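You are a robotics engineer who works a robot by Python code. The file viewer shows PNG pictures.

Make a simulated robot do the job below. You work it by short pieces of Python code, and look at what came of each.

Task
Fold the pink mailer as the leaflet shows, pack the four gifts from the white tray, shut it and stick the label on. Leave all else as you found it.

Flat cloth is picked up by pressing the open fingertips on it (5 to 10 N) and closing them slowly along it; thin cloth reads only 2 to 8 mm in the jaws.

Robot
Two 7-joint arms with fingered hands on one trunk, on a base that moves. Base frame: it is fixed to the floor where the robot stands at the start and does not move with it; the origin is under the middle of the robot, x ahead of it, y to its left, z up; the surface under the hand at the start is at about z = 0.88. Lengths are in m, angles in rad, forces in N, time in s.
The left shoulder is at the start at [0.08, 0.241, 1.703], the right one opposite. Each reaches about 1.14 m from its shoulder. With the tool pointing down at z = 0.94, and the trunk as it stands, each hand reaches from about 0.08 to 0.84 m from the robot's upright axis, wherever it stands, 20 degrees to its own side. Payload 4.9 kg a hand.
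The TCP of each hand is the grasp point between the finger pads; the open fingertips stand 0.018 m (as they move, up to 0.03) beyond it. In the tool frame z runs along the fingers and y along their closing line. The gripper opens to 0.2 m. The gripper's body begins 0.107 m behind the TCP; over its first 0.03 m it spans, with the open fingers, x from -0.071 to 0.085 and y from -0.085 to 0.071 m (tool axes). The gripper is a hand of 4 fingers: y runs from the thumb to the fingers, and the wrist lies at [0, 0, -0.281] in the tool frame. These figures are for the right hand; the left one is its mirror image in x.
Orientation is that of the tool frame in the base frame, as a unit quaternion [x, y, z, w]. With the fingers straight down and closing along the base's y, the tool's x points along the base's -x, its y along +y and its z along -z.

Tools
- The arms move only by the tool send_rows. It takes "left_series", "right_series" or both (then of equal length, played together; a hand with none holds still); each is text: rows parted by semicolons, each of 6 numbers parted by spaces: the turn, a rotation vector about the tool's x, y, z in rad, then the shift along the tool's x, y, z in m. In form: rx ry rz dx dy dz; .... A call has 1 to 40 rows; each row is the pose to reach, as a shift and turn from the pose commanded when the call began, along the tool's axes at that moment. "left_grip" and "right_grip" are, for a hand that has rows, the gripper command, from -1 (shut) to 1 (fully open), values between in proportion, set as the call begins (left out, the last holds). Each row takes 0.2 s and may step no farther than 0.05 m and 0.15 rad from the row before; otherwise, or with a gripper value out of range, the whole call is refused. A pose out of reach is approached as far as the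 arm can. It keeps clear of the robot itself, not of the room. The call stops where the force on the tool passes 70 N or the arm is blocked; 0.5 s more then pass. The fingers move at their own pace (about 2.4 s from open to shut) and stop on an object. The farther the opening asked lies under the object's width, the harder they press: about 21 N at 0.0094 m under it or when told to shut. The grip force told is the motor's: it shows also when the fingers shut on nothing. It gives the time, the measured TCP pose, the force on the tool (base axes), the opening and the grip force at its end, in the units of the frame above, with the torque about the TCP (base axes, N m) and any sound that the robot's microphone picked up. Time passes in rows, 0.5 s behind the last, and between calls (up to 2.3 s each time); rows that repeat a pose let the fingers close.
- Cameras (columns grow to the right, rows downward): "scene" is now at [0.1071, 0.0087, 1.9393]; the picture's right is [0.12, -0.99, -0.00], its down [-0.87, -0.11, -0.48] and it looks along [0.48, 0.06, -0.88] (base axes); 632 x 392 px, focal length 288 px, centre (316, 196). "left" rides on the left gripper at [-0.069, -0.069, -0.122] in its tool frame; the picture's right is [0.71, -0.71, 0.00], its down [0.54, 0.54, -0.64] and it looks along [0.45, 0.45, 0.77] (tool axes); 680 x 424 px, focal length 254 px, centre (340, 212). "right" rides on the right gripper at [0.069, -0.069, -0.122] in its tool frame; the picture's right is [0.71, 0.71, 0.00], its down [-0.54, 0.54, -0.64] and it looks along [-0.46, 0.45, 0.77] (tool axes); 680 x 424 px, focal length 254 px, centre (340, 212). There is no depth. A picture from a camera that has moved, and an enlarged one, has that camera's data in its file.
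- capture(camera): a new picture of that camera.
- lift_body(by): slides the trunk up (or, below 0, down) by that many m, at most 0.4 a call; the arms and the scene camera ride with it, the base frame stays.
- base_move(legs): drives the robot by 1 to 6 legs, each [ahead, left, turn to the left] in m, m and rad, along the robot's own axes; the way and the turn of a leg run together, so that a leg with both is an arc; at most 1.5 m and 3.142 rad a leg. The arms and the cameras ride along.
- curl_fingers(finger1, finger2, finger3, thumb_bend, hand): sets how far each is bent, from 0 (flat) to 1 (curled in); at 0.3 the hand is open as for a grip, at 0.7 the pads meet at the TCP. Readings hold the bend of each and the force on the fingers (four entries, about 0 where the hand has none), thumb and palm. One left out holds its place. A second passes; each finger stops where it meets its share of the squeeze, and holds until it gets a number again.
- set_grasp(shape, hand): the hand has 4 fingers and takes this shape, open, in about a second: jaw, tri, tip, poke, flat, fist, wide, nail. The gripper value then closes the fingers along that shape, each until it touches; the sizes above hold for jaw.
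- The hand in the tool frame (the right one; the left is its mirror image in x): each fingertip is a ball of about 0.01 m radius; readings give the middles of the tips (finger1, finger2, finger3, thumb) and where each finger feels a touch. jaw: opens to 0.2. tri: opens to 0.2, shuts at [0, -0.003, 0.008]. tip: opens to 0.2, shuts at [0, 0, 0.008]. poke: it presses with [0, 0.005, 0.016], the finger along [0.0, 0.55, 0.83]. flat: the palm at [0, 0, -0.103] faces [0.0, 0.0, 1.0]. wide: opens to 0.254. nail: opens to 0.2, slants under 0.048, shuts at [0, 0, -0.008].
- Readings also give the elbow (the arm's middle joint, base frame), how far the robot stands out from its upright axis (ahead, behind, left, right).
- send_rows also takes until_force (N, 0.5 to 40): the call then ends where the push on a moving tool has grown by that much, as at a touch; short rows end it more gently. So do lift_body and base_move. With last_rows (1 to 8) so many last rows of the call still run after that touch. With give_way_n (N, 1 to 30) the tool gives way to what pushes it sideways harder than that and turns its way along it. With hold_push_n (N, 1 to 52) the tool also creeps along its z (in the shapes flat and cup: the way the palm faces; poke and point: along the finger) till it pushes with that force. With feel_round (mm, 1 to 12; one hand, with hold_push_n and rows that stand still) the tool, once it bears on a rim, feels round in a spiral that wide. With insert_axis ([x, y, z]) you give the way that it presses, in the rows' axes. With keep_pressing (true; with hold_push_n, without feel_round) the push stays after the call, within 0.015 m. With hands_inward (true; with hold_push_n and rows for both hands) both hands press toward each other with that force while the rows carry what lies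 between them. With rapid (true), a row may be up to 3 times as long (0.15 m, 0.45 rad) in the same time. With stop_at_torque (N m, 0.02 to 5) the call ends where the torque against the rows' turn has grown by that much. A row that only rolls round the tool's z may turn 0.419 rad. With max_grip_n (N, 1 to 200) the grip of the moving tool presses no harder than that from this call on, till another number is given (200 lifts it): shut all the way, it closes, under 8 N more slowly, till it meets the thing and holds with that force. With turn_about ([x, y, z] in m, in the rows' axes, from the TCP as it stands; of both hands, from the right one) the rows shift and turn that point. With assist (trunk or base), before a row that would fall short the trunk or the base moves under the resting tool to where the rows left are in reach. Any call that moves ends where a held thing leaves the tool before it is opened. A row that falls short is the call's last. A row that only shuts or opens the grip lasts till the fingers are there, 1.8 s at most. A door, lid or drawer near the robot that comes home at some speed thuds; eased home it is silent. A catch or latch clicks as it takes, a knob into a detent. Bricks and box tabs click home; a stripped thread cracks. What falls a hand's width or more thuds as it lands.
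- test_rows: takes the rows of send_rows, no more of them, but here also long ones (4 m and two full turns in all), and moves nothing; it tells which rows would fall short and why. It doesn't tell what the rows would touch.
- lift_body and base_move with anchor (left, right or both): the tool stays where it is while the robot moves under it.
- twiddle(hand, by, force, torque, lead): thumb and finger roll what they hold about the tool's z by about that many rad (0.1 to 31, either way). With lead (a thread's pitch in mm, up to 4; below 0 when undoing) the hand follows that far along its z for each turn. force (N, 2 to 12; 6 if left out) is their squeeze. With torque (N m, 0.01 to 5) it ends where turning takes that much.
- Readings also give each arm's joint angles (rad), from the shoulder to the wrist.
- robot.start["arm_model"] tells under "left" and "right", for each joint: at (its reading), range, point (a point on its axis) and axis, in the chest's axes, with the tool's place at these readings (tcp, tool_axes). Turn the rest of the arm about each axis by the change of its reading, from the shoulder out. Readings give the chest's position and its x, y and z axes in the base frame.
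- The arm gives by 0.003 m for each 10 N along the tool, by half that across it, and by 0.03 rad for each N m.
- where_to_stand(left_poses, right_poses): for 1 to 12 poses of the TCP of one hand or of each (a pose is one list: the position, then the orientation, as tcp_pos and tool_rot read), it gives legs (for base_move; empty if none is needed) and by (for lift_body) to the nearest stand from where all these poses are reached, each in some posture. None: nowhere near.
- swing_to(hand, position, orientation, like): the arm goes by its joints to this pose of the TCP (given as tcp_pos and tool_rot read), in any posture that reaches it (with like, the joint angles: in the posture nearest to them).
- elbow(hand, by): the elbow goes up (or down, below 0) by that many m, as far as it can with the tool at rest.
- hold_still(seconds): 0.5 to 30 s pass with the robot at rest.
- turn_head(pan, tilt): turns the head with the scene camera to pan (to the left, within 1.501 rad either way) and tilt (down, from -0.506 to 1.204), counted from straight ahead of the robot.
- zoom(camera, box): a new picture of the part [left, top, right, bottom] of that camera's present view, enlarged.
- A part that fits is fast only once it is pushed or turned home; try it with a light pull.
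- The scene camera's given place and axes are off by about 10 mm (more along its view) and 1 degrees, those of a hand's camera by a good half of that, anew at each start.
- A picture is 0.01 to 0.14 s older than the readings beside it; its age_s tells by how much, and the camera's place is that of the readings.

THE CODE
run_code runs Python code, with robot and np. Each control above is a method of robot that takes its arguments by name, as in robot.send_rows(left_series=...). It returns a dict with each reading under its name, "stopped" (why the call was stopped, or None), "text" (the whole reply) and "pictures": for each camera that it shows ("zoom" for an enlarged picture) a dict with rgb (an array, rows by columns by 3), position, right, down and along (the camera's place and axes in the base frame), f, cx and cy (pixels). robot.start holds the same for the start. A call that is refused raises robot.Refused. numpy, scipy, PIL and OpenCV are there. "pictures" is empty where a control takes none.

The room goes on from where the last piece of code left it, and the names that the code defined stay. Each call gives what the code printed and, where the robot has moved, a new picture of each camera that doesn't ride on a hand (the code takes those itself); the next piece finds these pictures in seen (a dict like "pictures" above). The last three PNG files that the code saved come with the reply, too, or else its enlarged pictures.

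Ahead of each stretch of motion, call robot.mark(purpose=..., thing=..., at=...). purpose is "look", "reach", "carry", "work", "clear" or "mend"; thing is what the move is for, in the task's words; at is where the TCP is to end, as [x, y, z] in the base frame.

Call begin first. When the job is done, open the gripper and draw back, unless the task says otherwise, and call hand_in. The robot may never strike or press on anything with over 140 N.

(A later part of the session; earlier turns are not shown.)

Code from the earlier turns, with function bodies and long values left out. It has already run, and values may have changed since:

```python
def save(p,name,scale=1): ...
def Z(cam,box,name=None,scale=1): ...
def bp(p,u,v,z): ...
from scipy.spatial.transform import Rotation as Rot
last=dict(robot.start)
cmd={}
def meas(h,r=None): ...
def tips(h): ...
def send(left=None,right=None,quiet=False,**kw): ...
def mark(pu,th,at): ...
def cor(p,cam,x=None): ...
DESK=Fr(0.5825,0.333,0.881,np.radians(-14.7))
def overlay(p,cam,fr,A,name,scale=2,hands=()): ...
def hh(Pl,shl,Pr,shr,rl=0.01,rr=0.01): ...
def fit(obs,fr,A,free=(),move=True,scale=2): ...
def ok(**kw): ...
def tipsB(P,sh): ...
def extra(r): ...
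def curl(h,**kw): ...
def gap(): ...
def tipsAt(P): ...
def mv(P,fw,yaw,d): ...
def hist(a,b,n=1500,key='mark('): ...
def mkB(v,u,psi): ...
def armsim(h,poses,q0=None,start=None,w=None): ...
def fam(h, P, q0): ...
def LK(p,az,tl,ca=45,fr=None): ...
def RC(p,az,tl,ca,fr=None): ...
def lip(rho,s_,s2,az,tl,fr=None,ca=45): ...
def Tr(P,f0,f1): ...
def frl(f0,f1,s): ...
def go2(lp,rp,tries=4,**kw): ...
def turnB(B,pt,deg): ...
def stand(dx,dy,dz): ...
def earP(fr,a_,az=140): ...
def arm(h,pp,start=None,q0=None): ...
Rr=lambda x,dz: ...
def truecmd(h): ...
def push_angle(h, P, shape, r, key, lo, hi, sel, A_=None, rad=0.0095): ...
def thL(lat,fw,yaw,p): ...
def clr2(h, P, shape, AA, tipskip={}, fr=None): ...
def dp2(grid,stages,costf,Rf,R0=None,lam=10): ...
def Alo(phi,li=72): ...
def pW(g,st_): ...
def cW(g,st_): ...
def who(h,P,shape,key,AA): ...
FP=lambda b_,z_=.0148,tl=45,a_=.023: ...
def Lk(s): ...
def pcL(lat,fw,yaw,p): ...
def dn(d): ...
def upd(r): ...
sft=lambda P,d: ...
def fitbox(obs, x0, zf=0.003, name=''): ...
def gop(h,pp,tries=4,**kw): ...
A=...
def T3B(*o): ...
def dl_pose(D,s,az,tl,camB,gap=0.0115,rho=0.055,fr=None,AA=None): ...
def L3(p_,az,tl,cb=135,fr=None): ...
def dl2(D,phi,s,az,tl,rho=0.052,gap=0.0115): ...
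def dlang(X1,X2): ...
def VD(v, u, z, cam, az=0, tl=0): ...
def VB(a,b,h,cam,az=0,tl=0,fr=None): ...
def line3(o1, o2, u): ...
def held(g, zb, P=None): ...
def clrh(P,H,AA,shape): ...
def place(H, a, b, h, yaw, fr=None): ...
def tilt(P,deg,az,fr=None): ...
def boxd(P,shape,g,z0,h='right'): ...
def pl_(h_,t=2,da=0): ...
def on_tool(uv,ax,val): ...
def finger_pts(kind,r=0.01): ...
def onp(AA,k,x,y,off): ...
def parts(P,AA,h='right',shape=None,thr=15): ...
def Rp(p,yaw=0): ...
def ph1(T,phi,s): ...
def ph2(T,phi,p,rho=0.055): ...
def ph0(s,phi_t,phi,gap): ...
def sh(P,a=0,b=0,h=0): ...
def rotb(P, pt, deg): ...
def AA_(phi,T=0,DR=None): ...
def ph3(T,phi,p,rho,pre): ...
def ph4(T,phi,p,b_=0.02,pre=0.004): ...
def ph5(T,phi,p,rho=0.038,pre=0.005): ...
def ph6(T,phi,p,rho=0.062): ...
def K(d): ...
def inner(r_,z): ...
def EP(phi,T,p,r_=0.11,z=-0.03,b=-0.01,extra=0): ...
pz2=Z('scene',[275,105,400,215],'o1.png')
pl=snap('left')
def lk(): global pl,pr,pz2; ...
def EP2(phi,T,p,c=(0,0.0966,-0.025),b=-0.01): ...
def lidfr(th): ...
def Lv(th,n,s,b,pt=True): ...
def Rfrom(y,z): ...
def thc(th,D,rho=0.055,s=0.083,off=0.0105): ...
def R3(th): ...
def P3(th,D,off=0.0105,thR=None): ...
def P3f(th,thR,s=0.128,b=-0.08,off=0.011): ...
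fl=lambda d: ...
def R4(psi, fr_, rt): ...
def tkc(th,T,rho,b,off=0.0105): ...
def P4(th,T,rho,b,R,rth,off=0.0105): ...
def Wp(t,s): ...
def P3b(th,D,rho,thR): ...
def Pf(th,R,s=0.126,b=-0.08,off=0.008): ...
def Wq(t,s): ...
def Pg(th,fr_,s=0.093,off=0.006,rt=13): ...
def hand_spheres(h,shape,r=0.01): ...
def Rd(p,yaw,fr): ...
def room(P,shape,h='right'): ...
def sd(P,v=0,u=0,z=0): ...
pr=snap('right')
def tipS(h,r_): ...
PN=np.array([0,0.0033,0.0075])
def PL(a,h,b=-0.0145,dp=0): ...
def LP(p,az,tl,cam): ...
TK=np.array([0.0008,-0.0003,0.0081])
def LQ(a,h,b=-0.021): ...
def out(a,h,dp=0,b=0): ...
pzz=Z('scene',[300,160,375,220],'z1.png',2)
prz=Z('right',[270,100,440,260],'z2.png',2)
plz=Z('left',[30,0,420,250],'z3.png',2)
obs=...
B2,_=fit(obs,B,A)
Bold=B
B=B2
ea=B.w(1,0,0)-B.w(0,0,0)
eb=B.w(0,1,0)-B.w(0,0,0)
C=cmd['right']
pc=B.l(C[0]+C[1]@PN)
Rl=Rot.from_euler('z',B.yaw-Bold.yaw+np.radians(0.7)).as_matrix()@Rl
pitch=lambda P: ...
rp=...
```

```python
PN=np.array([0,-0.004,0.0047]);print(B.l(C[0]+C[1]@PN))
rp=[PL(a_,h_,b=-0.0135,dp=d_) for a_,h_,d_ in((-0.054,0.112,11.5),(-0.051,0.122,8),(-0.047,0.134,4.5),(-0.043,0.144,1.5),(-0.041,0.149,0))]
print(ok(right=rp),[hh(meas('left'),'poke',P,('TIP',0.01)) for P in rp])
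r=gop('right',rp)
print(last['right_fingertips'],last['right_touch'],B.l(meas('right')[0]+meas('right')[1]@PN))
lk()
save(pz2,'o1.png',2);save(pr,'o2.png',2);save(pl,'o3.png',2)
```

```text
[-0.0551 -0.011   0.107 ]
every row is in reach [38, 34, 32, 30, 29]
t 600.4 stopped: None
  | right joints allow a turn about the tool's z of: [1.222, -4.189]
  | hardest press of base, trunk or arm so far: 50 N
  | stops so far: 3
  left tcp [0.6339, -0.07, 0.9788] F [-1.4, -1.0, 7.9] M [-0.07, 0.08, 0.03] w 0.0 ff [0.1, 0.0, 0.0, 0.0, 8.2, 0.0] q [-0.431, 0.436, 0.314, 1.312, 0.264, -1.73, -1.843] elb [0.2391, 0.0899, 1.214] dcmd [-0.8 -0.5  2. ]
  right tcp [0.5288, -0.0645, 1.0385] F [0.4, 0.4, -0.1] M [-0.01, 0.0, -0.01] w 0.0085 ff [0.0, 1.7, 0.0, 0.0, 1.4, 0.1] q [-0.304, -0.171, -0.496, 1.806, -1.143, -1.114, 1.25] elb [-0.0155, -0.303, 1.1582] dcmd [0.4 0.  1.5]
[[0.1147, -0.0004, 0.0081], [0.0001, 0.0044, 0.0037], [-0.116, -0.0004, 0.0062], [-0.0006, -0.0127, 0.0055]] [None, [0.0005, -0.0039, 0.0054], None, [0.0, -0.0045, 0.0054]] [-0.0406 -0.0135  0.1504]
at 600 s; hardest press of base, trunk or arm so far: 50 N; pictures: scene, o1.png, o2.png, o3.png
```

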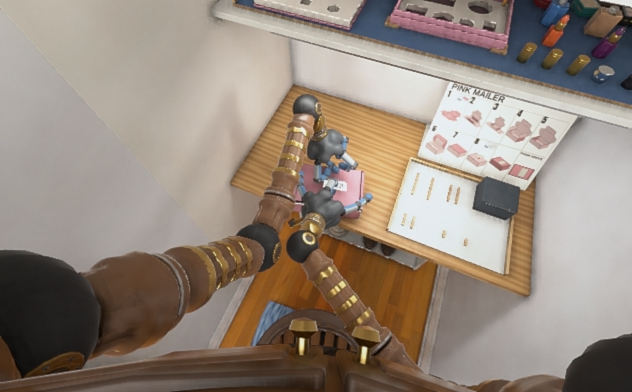

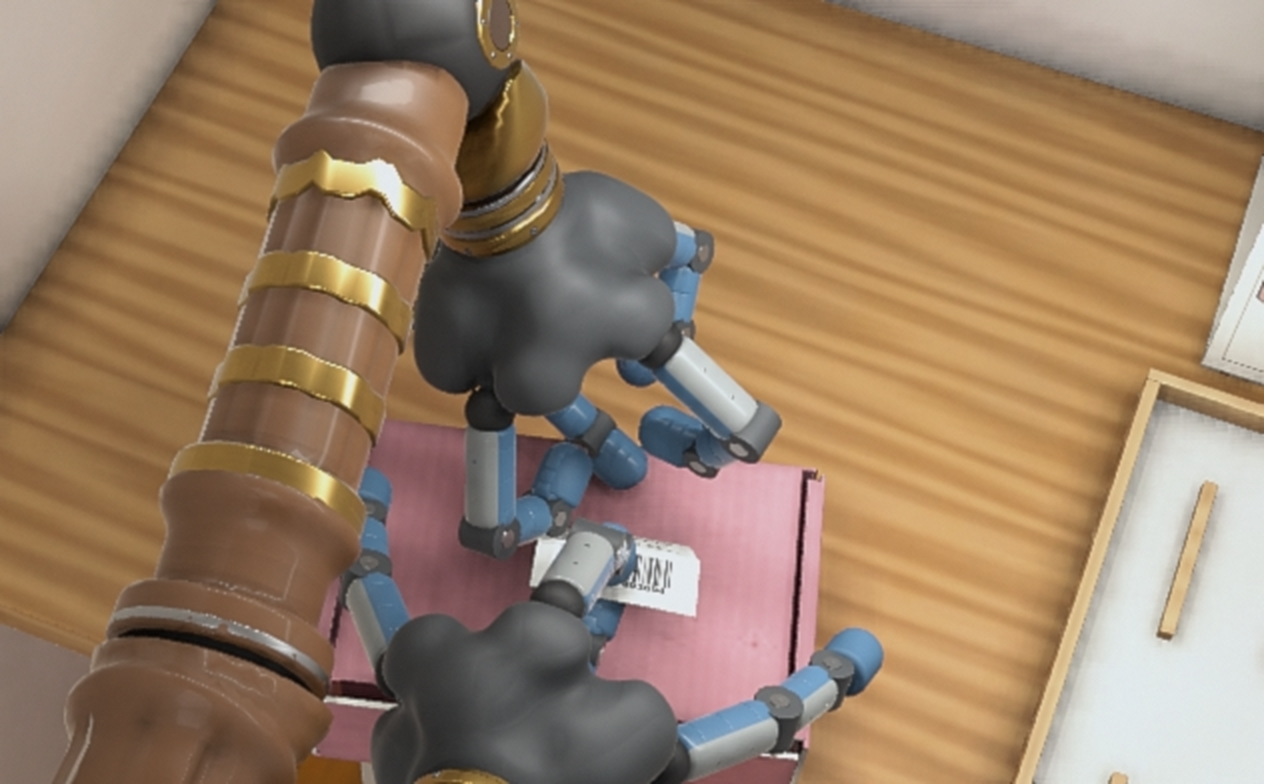

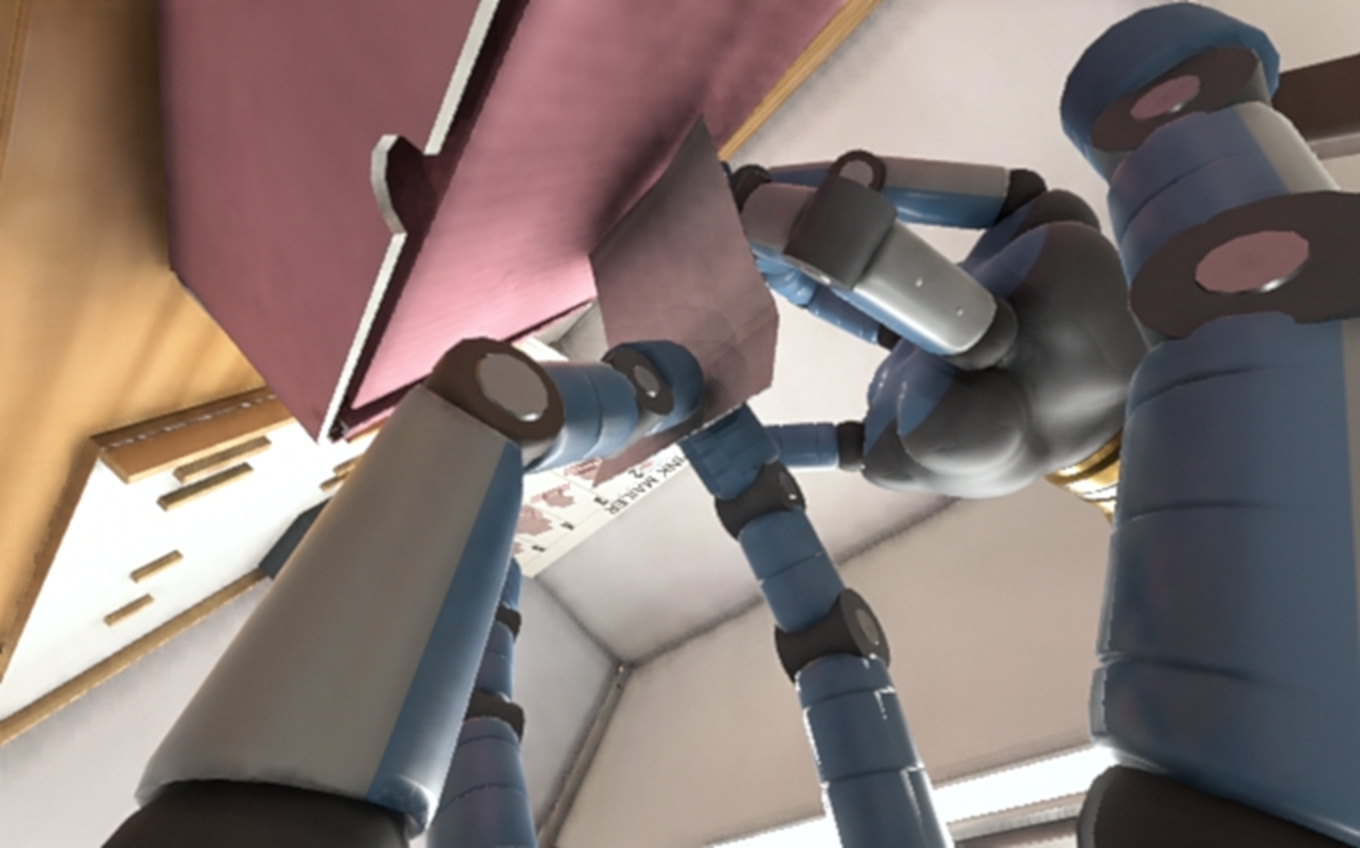

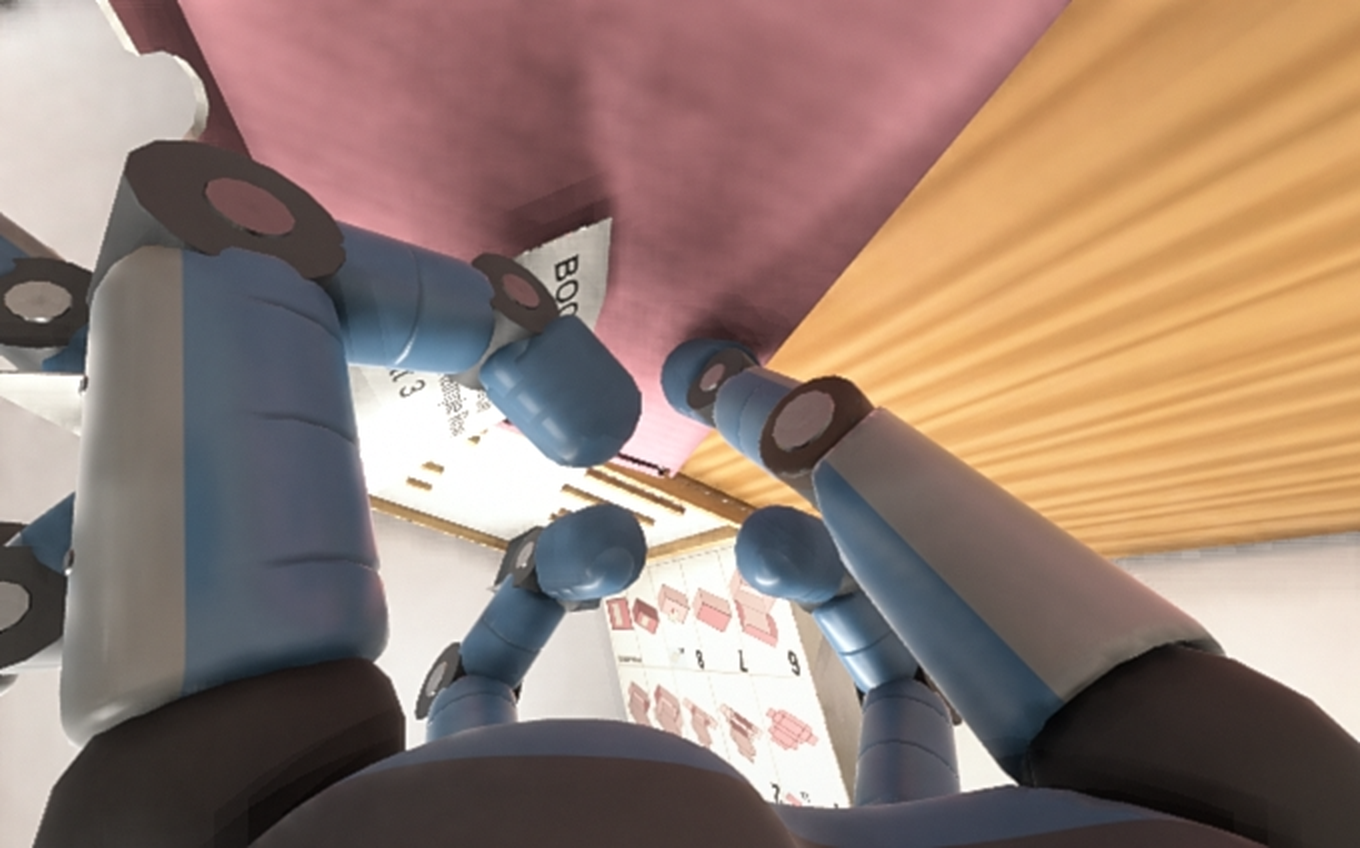

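```python
prz=Z('right',[270,40,430,250],'z2.png',2)
plz=Z('left',[220,70,380,240],'z3.png',2)
pzz=Z('scene',[315,170,360,205],'z1.png',2)
print('FL',T3B((pl,'left',611,218),(pr,'right',701,117)))
print('FR on lid?',B.l(bp(cor(pr,'right'),592/2,257/2,B.o[2]+0.0765)),'NR',T3B((pz2,'scene',696,615),(pr,'right',594,484)))
print('J1L',T3B((pz2,'scene',535,540),(pr,'right',778,310)))
```

```text
FL (array([0.0242, 0.0202, 0.078 ]), array([0.0001, 0.0001]))
FR on lid? [ 0.0291 -0.0553  0.0765] NR (array([-0.0527, -0.0578,  0.148 ]), array([0.0004, 0.0004]))
J1L (array([-0.0217,  0.0191,  0.1429]), array([0.0007, 0.0007]))
at 600 s; hardest press of base, trunk or arm so far: 50 N; pictures: z2.png, z3.png, z1.png
```

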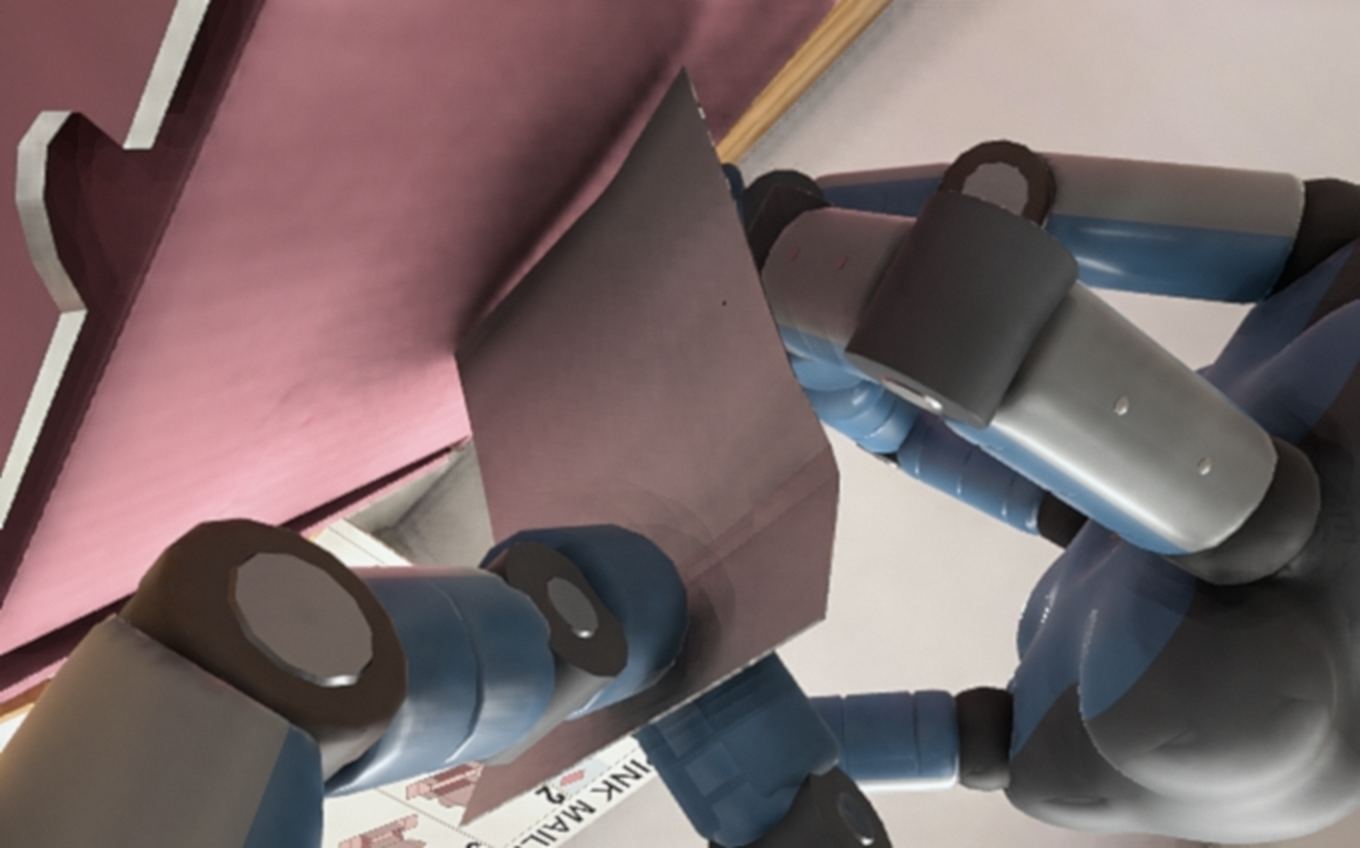

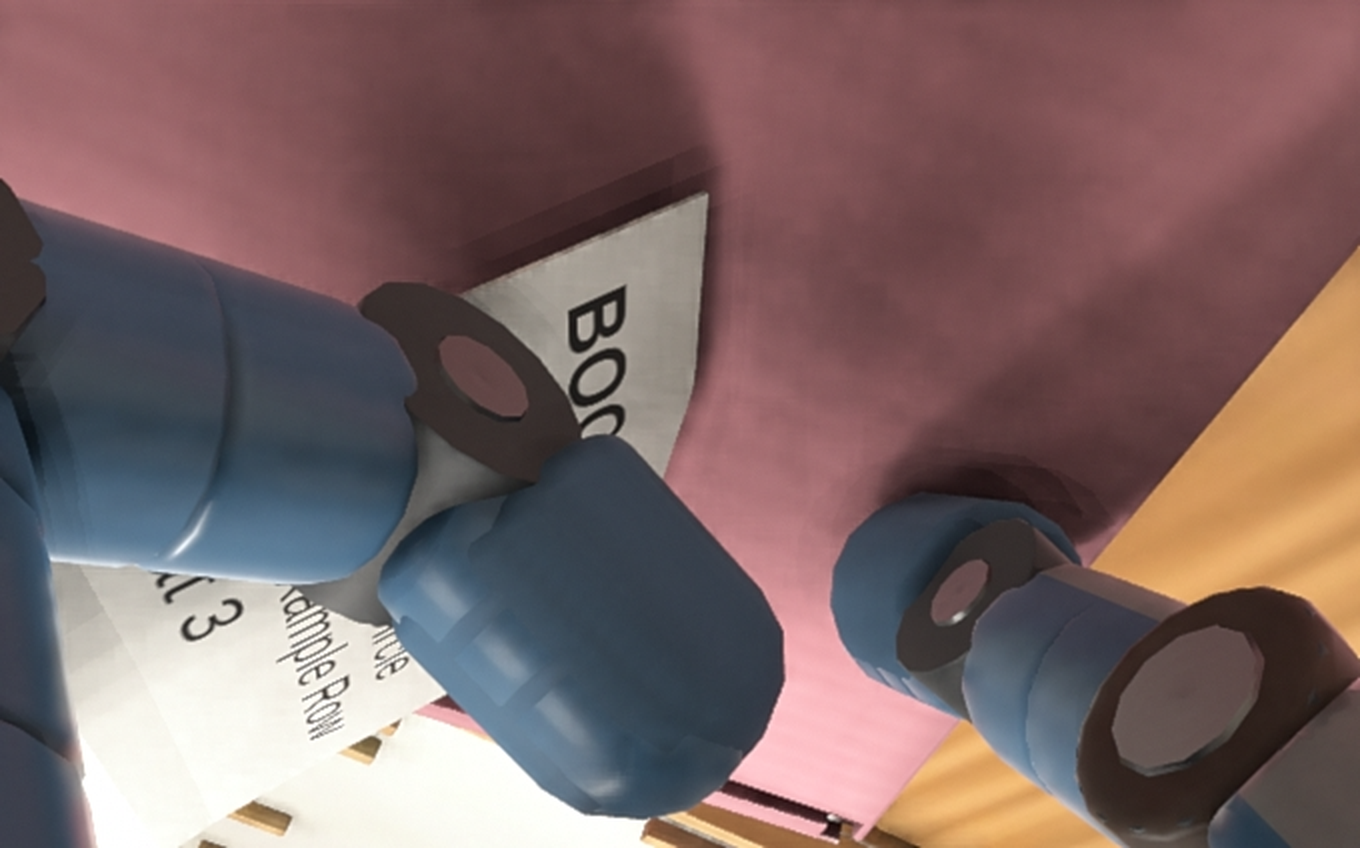

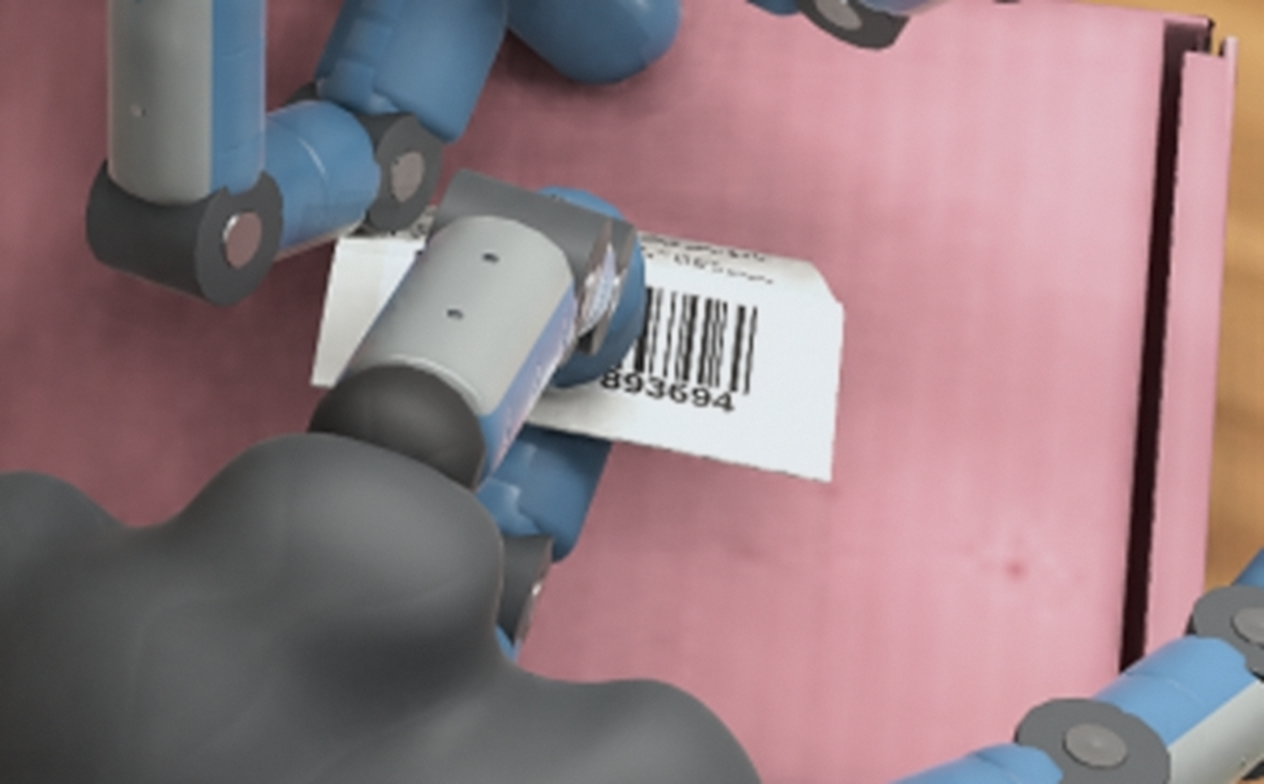

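```python
cmd['left']=truecmd('left');L0=cmd['left'];print(B.l(L0[0]+L0[1]@TK))
rp=[PL(a_,h_,b=-0.0135,dp=d_) for a_,h_,d_ in((-0.041,0.157,-1),(-0.040,0.167,-2.5),(-0.036,0.174,-4),(-0.029,0.176,-4.5),(-0.025,0.176,-4.5))]
lp=[sh(L0,h=x,a=0.003*x/.07,b=0.008*x/.07) for x in(0.010,0.030,0.052,0.066,0.070)]
print(ok(left=lp,right=rp),[hh(a_,'poke',P,('TIP',0.01)) for a_,P in zip(lp,rp)]);arm('left',lp);arm('right',rp)
```

```text
[ 0.0629 -0.0193  0.0856]
every row is in reach [27, 26, 24, 23, 23]
left err 0.0000 j6 -1.87 -1.8 j7 -1.83 -1.81 j5 0.26 0.26 j4min 1.36 elb x> 0.29 |y|> 0.16 u [0.32 0.32] wrist x> 0.7 wrist u [0.26 0.26]
right err 0.0000 j6 -1.08 -1.08 j7 1.28 1.28 j5 -1.2 -1.2 j4min 1.8 elb x> 0.04 |y|> 0.23 u [0.76 0.76] wrist x> 0.33 wrist u [0.4 0.4]
at 600 s; hardest press of base, trunk or arm so far: 50 N; pictures: scene
```

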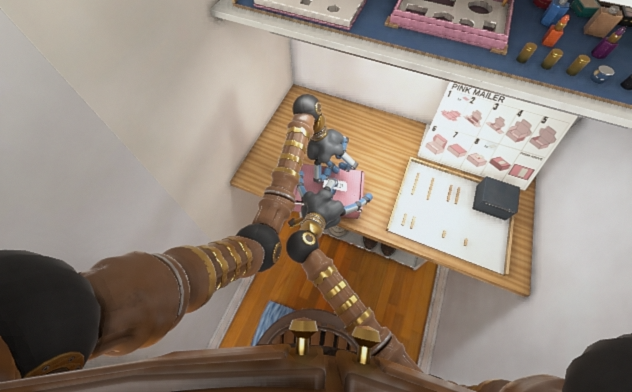

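```python
mark('mend','label',rp[-1][0])
r=go2(lp,rp)
print(last['right_fingertips'],last['right_touch'],B.l(meas('right')[0]+meas('right')[1]@PN),B.l(tips('left'))[3])
lk()
save(pz2,'o1.png',2);save(pr,'o2.png',2);save(pl,'o3.png',2)
```

```text
t 601.9 stopped: None
  | left joints allow a turn about the tool's z of: [1.396, -0.175]
  | right joints allow a turn about the tool's z of: [1.745, -4.189]
  | hardest press of base, trunk or arm so far: 50 N
  | stops so far: 3
  left tcp [0.6378, -0.0602, 1.0452] F [0.1, 0.3, -0.7] M [-0.01, 0.04, 0.01] w 0.0 ff [0.0, 0.0, 0.0, 0.0, 0.0, 0.0] q [-0.374, 0.454, 0.236, 1.445, 0.298, -1.871, -1.778] elb [0.2515, 0.0986, 1.2199] dcmd [ 0.3  0.8 -0.4]
  right tcp [0.5439, -0.0641, 1.0663] F [0.0, -0.6, 0.5] M [-0.03, 0.02, -0.03] w 0.0085 ff [0.1, 1.6, 0.0, 0.0, 1.4, 0.1] q [-0.307, -0.162, -0.489, 1.82, -1.21, -1.086, 1.285] elb [-0.0101, -0.3012, 1.1578] dcmd [-0.   0.6  2.5]
[[0.1147, -0.0004, 0.0081], [0.0001, 0.0044, 0.0037], [-0.116, -0.0004, 0.0062], [-0.0006, -0.0127, 0.0055]] [None, [-0.0004, -0.0045, 0.0048], None, [-0.0001, -0.0052, 0.0048]] [-0.025  -0.0129  0.1785] [ 0.0651 -0.0106  0.1557]
at 602 s; hardest press of base, trunk or arm so far: 50 N; pictures: scene, o1.png, o2.png, o3.png
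```

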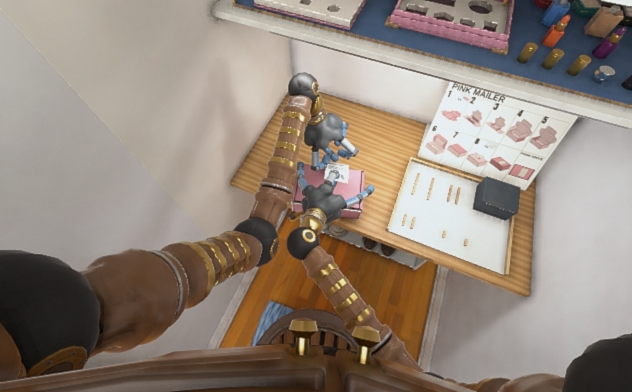

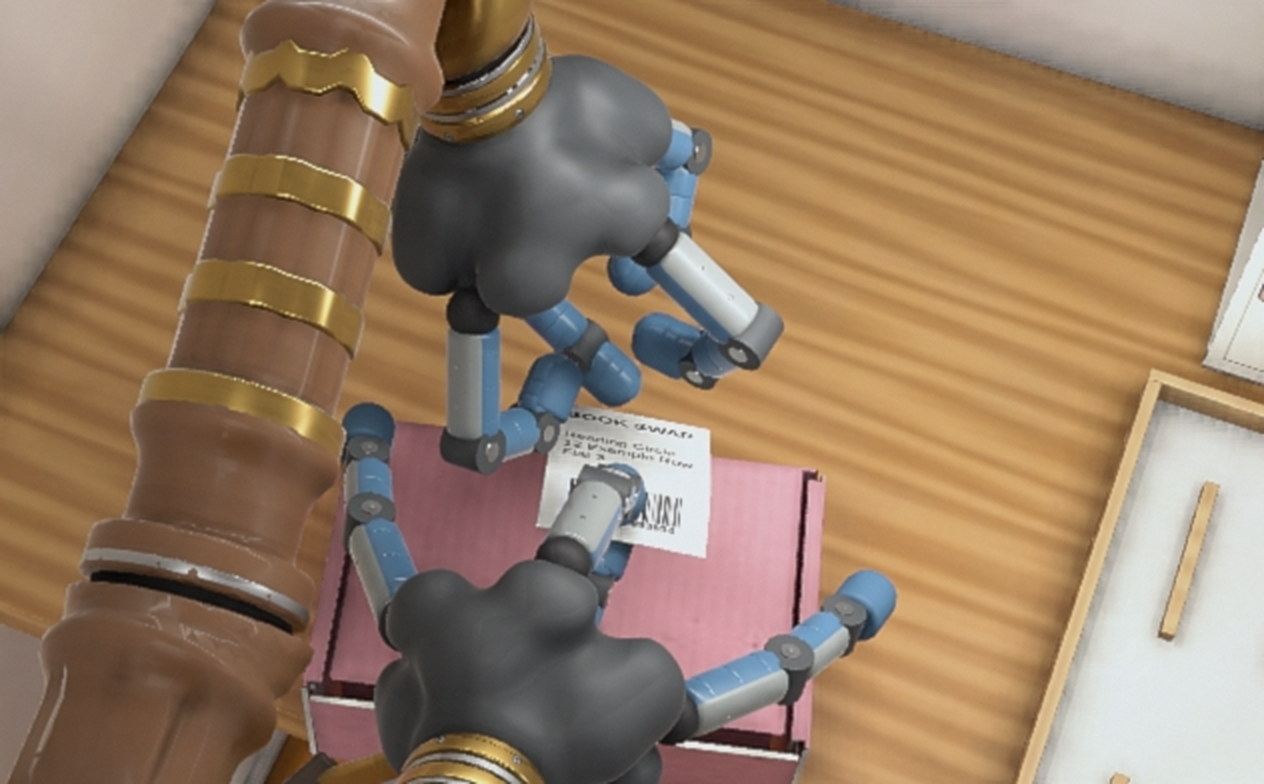

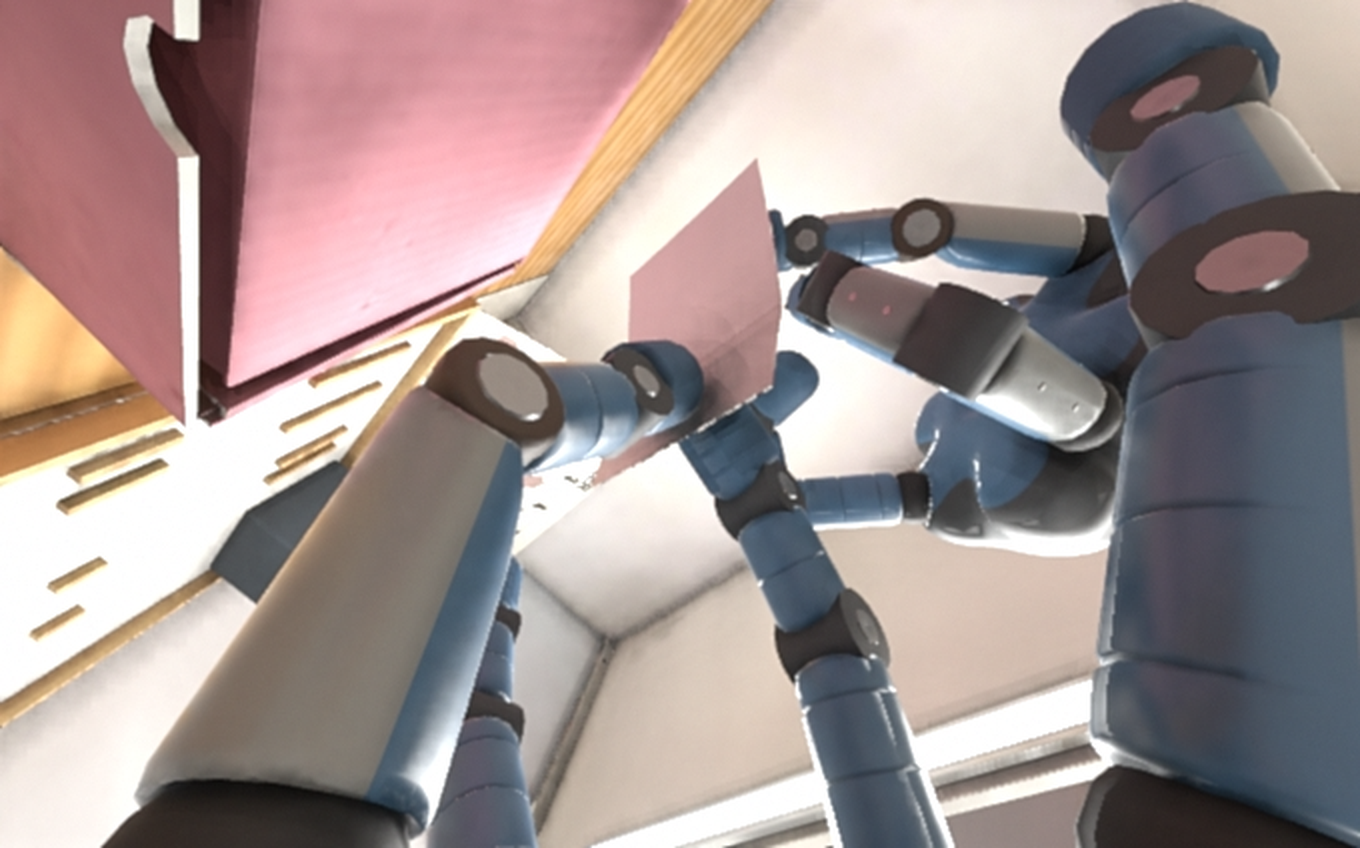

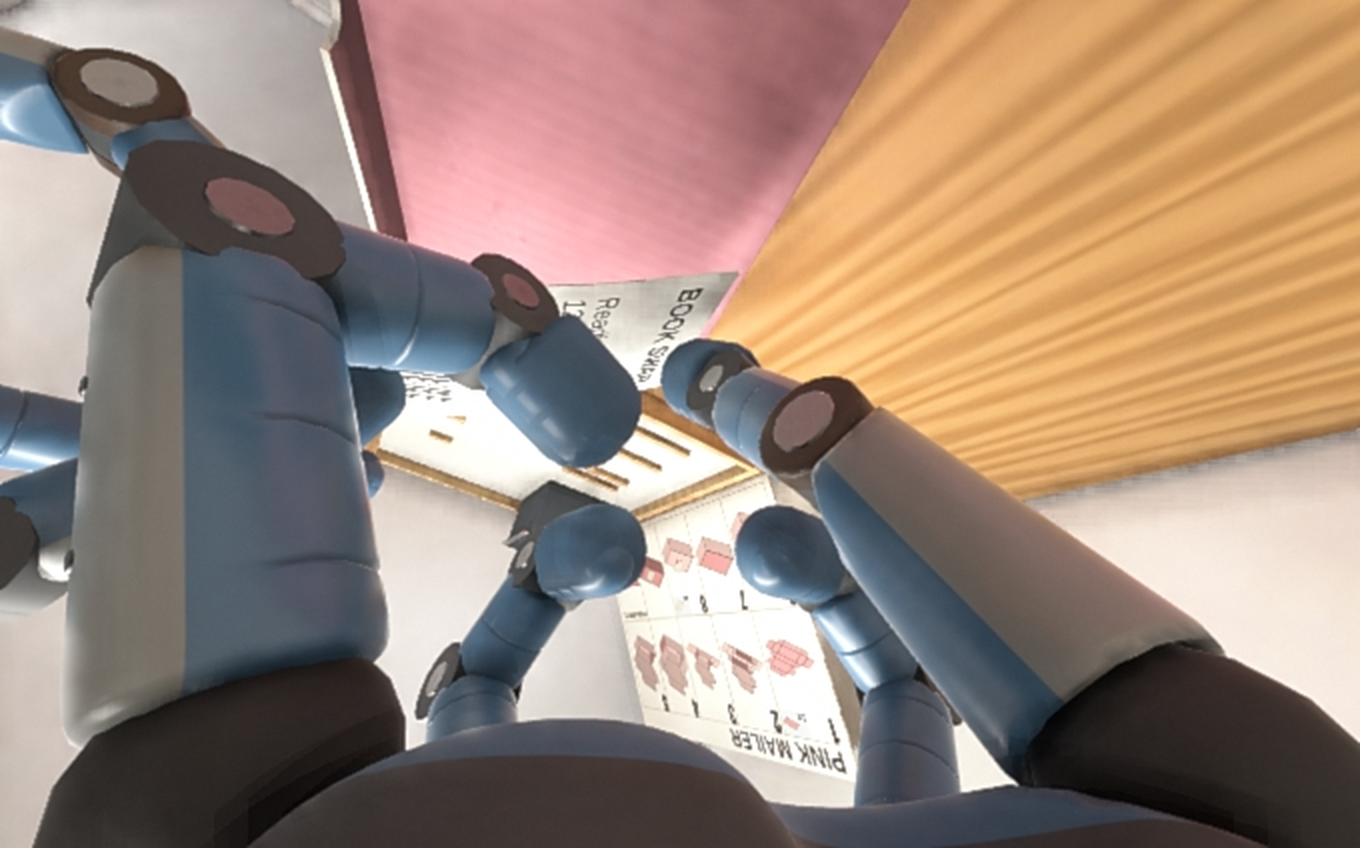

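```python
obs=[(pz2,'scene',K({'lid0':(803,469),'lid1':(779,735),'lid2':(328,680),'F2':(307,693),'F1':(792,755),'base3':(313,752)})),(pr,'right',K({'lid1':(229,385),'F1':(190,420),'lid0':(527,257)}))]
B2,_=fit(obs,B,A)
print(B.l(B2.o),np.degrees(B2.yaw-B.yaw))
Bold=B;B=B2;ea=B.w(1,0,0)-B.w(0,0,0);eb=B.w(0,1,0)-B.w(0,0,0);RB=np.c_[ea,eb,[0,0,1.]]
print('FL',T3B((pl,'left',739,272),(pr,'right',757,159)),'FR',T3B((pz2,'scene',709,429),(pr,'right',631,277)))
print('NL',T3B((pz2,'scene',538,526),(pr,'right',772,383)),'NR',T3B((pz2,'scene',706,557),(pr,'right',592,486)))
print('pinch',B.l(meas('right')[0]+meas('right')[1]@PN))
overlay(pz2,'scene',B,A,'o1.png')
```

```text
fit [ 0.0863 -0.3721  0.0015] yaw 14.2 {} rms 1.12
[-0.0006  0.0033  0.    ] 0.17259761597280834
FL (array([0.0635, 0.0178, 0.135 ]), array([0.0001, 0.0001])) FR (array([ 0.0636, -0.0587,  0.1289]), array([0.0001, 0.0001]))
NL (array([-0.0365,  0.0153,  0.1827]), array([0.0006, 0.0006])) NR (array([-0.0379, -0.0608,  0.1767]), array([0.0005, 0.0005]))
pinch [-0.0244 -0.0161  0.1785]
at 602 s; hardest press of base, trunk or arm so far: 50 N; pictures: o1.png
```

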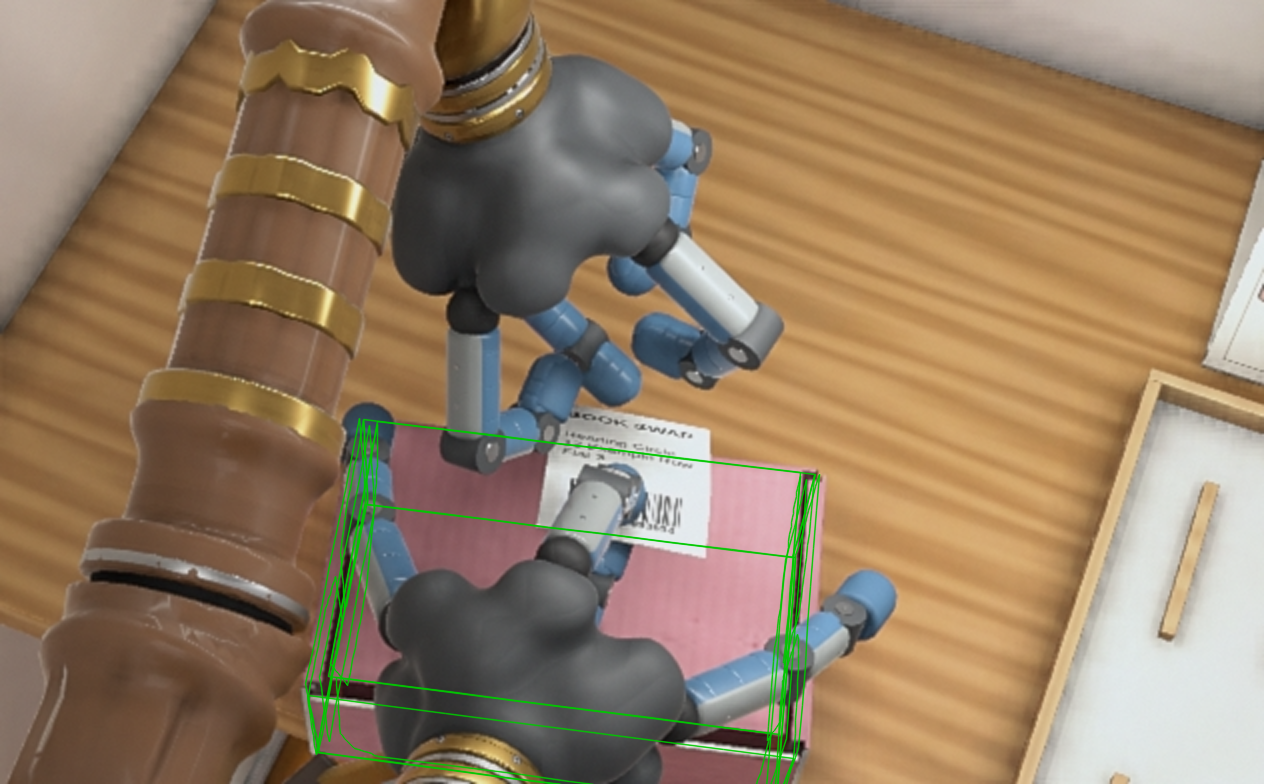

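```python
cmd['right']=truecmd('right');cmd['left']=truecmd('left')
rp=[PL(a_,h_,b=-0.0152,dp=d_) for a_,h_,d_ in((-0.0255,0.170,-4.5),(-0.026,0.153,-4.5),(-0.0265,0.137,-4.5),(-0.0265,0.127,-4.5),(-0.0285,0.120,-2.5),(-0.032,0.113,1),(-0.0345,0.108,4),(-0.035,0.106,5))]
RL=cmd['left'][1]
lp=[LQ(a_,h_,b_) for a_,h_,b_ in((0.064,0.152,-0.013),(0.062,0.143,-0.014),(0.059,0.132,-0.015),(0.056,0.122,-0.016),(0.053,0.113,-0.017),(0.050,0.105,-0.018),(0.047,0.099,-0.019),(0.045,0.096,-0.020))]
print(ok(left=lp,right=rp),[hh(a_,'poke',P,('TIP',0.01)) for a_,P in zip(lp,rp)],fl(parts(rp[-1],A,shape=(0.116,0.005,0.116,0.0127),thr=10)))
assert min(hh(a_,'poke',P,('TIP',0.01)) for a_,P in zip(lp,rp))>8
mark('carry','label',rp[-1][0])
r=go2(lp,rp)
print(last['right_fingertips'],last['right_touch'],B.l(meas('right')[0]+meas('right')[1]@PN),B.l(tips('left'))[3])
lk()
save(pz2,'o1.png',2);save(pr,'o2.png',2);save(pl,'o3.png',2)
```

```text
every row is in reach [24, 28, 29, 27, 25, 24, 22, 20] {'F:th11': 3.4, 'lid:th13': 6.8, 'T:th12': 7.0}
t 603.8 stopped: None
  | left joints allow a turn about the tool's z of: [1.222, -2.269]
  | right joints allow a turn about the tool's z of: [1.745, -4.189]
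  | hardest press of base, trunk or arm so far: 50 N
  | stops so far: 3
  left tcp [0.6151, -0.0661, 0.9858] F [-0.7, 0.2, 0.1] M [0.02, 0.0, 0.03] w 0.0 ff [0.0, 0.0, 0.1, 0.1, 0.1, 0.1] q [-0.386, 0.384, 0.225, 1.403, 0.309, -1.761, -1.792] elb [0.2228, 0.106, 1.2032] dcmd [-0.9 -0.1 -0.2]
  right tcp [0.5342, -0.0641, 0.994] F [0.2, 0.3, -0.2] M [-0.03, -0.03, 0.0] w 0.0085 ff [0.1, 2.0, 0.1, 0.1, 1.5, 0.0] q [-0.293, -0.138, -0.49, 1.73, -1.058, -1.117, 1.232] elb [-0.0015, -0.297, 1.1583] dcmd [-0.1 -1.  -0.3]
[[0.1147, -0.0004, 0.0081], [0.0002, 0.0032, 0.0041], [-0.116, -0.0004, 0.0062], [0.0003, -0.0142, 0.0058]] [None, [-0.0004, -0.005, 0.0054], None, [-0.0001, -0.0053, 0.0051]] [-0.0351 -0.0162  0.1057] [ 0.043  -0.0201  0.0963]
at 604 s; hardest press of base, trunk or arm so far: 50 N; pictures: scene, o1.png, o2.png, o3.png
```

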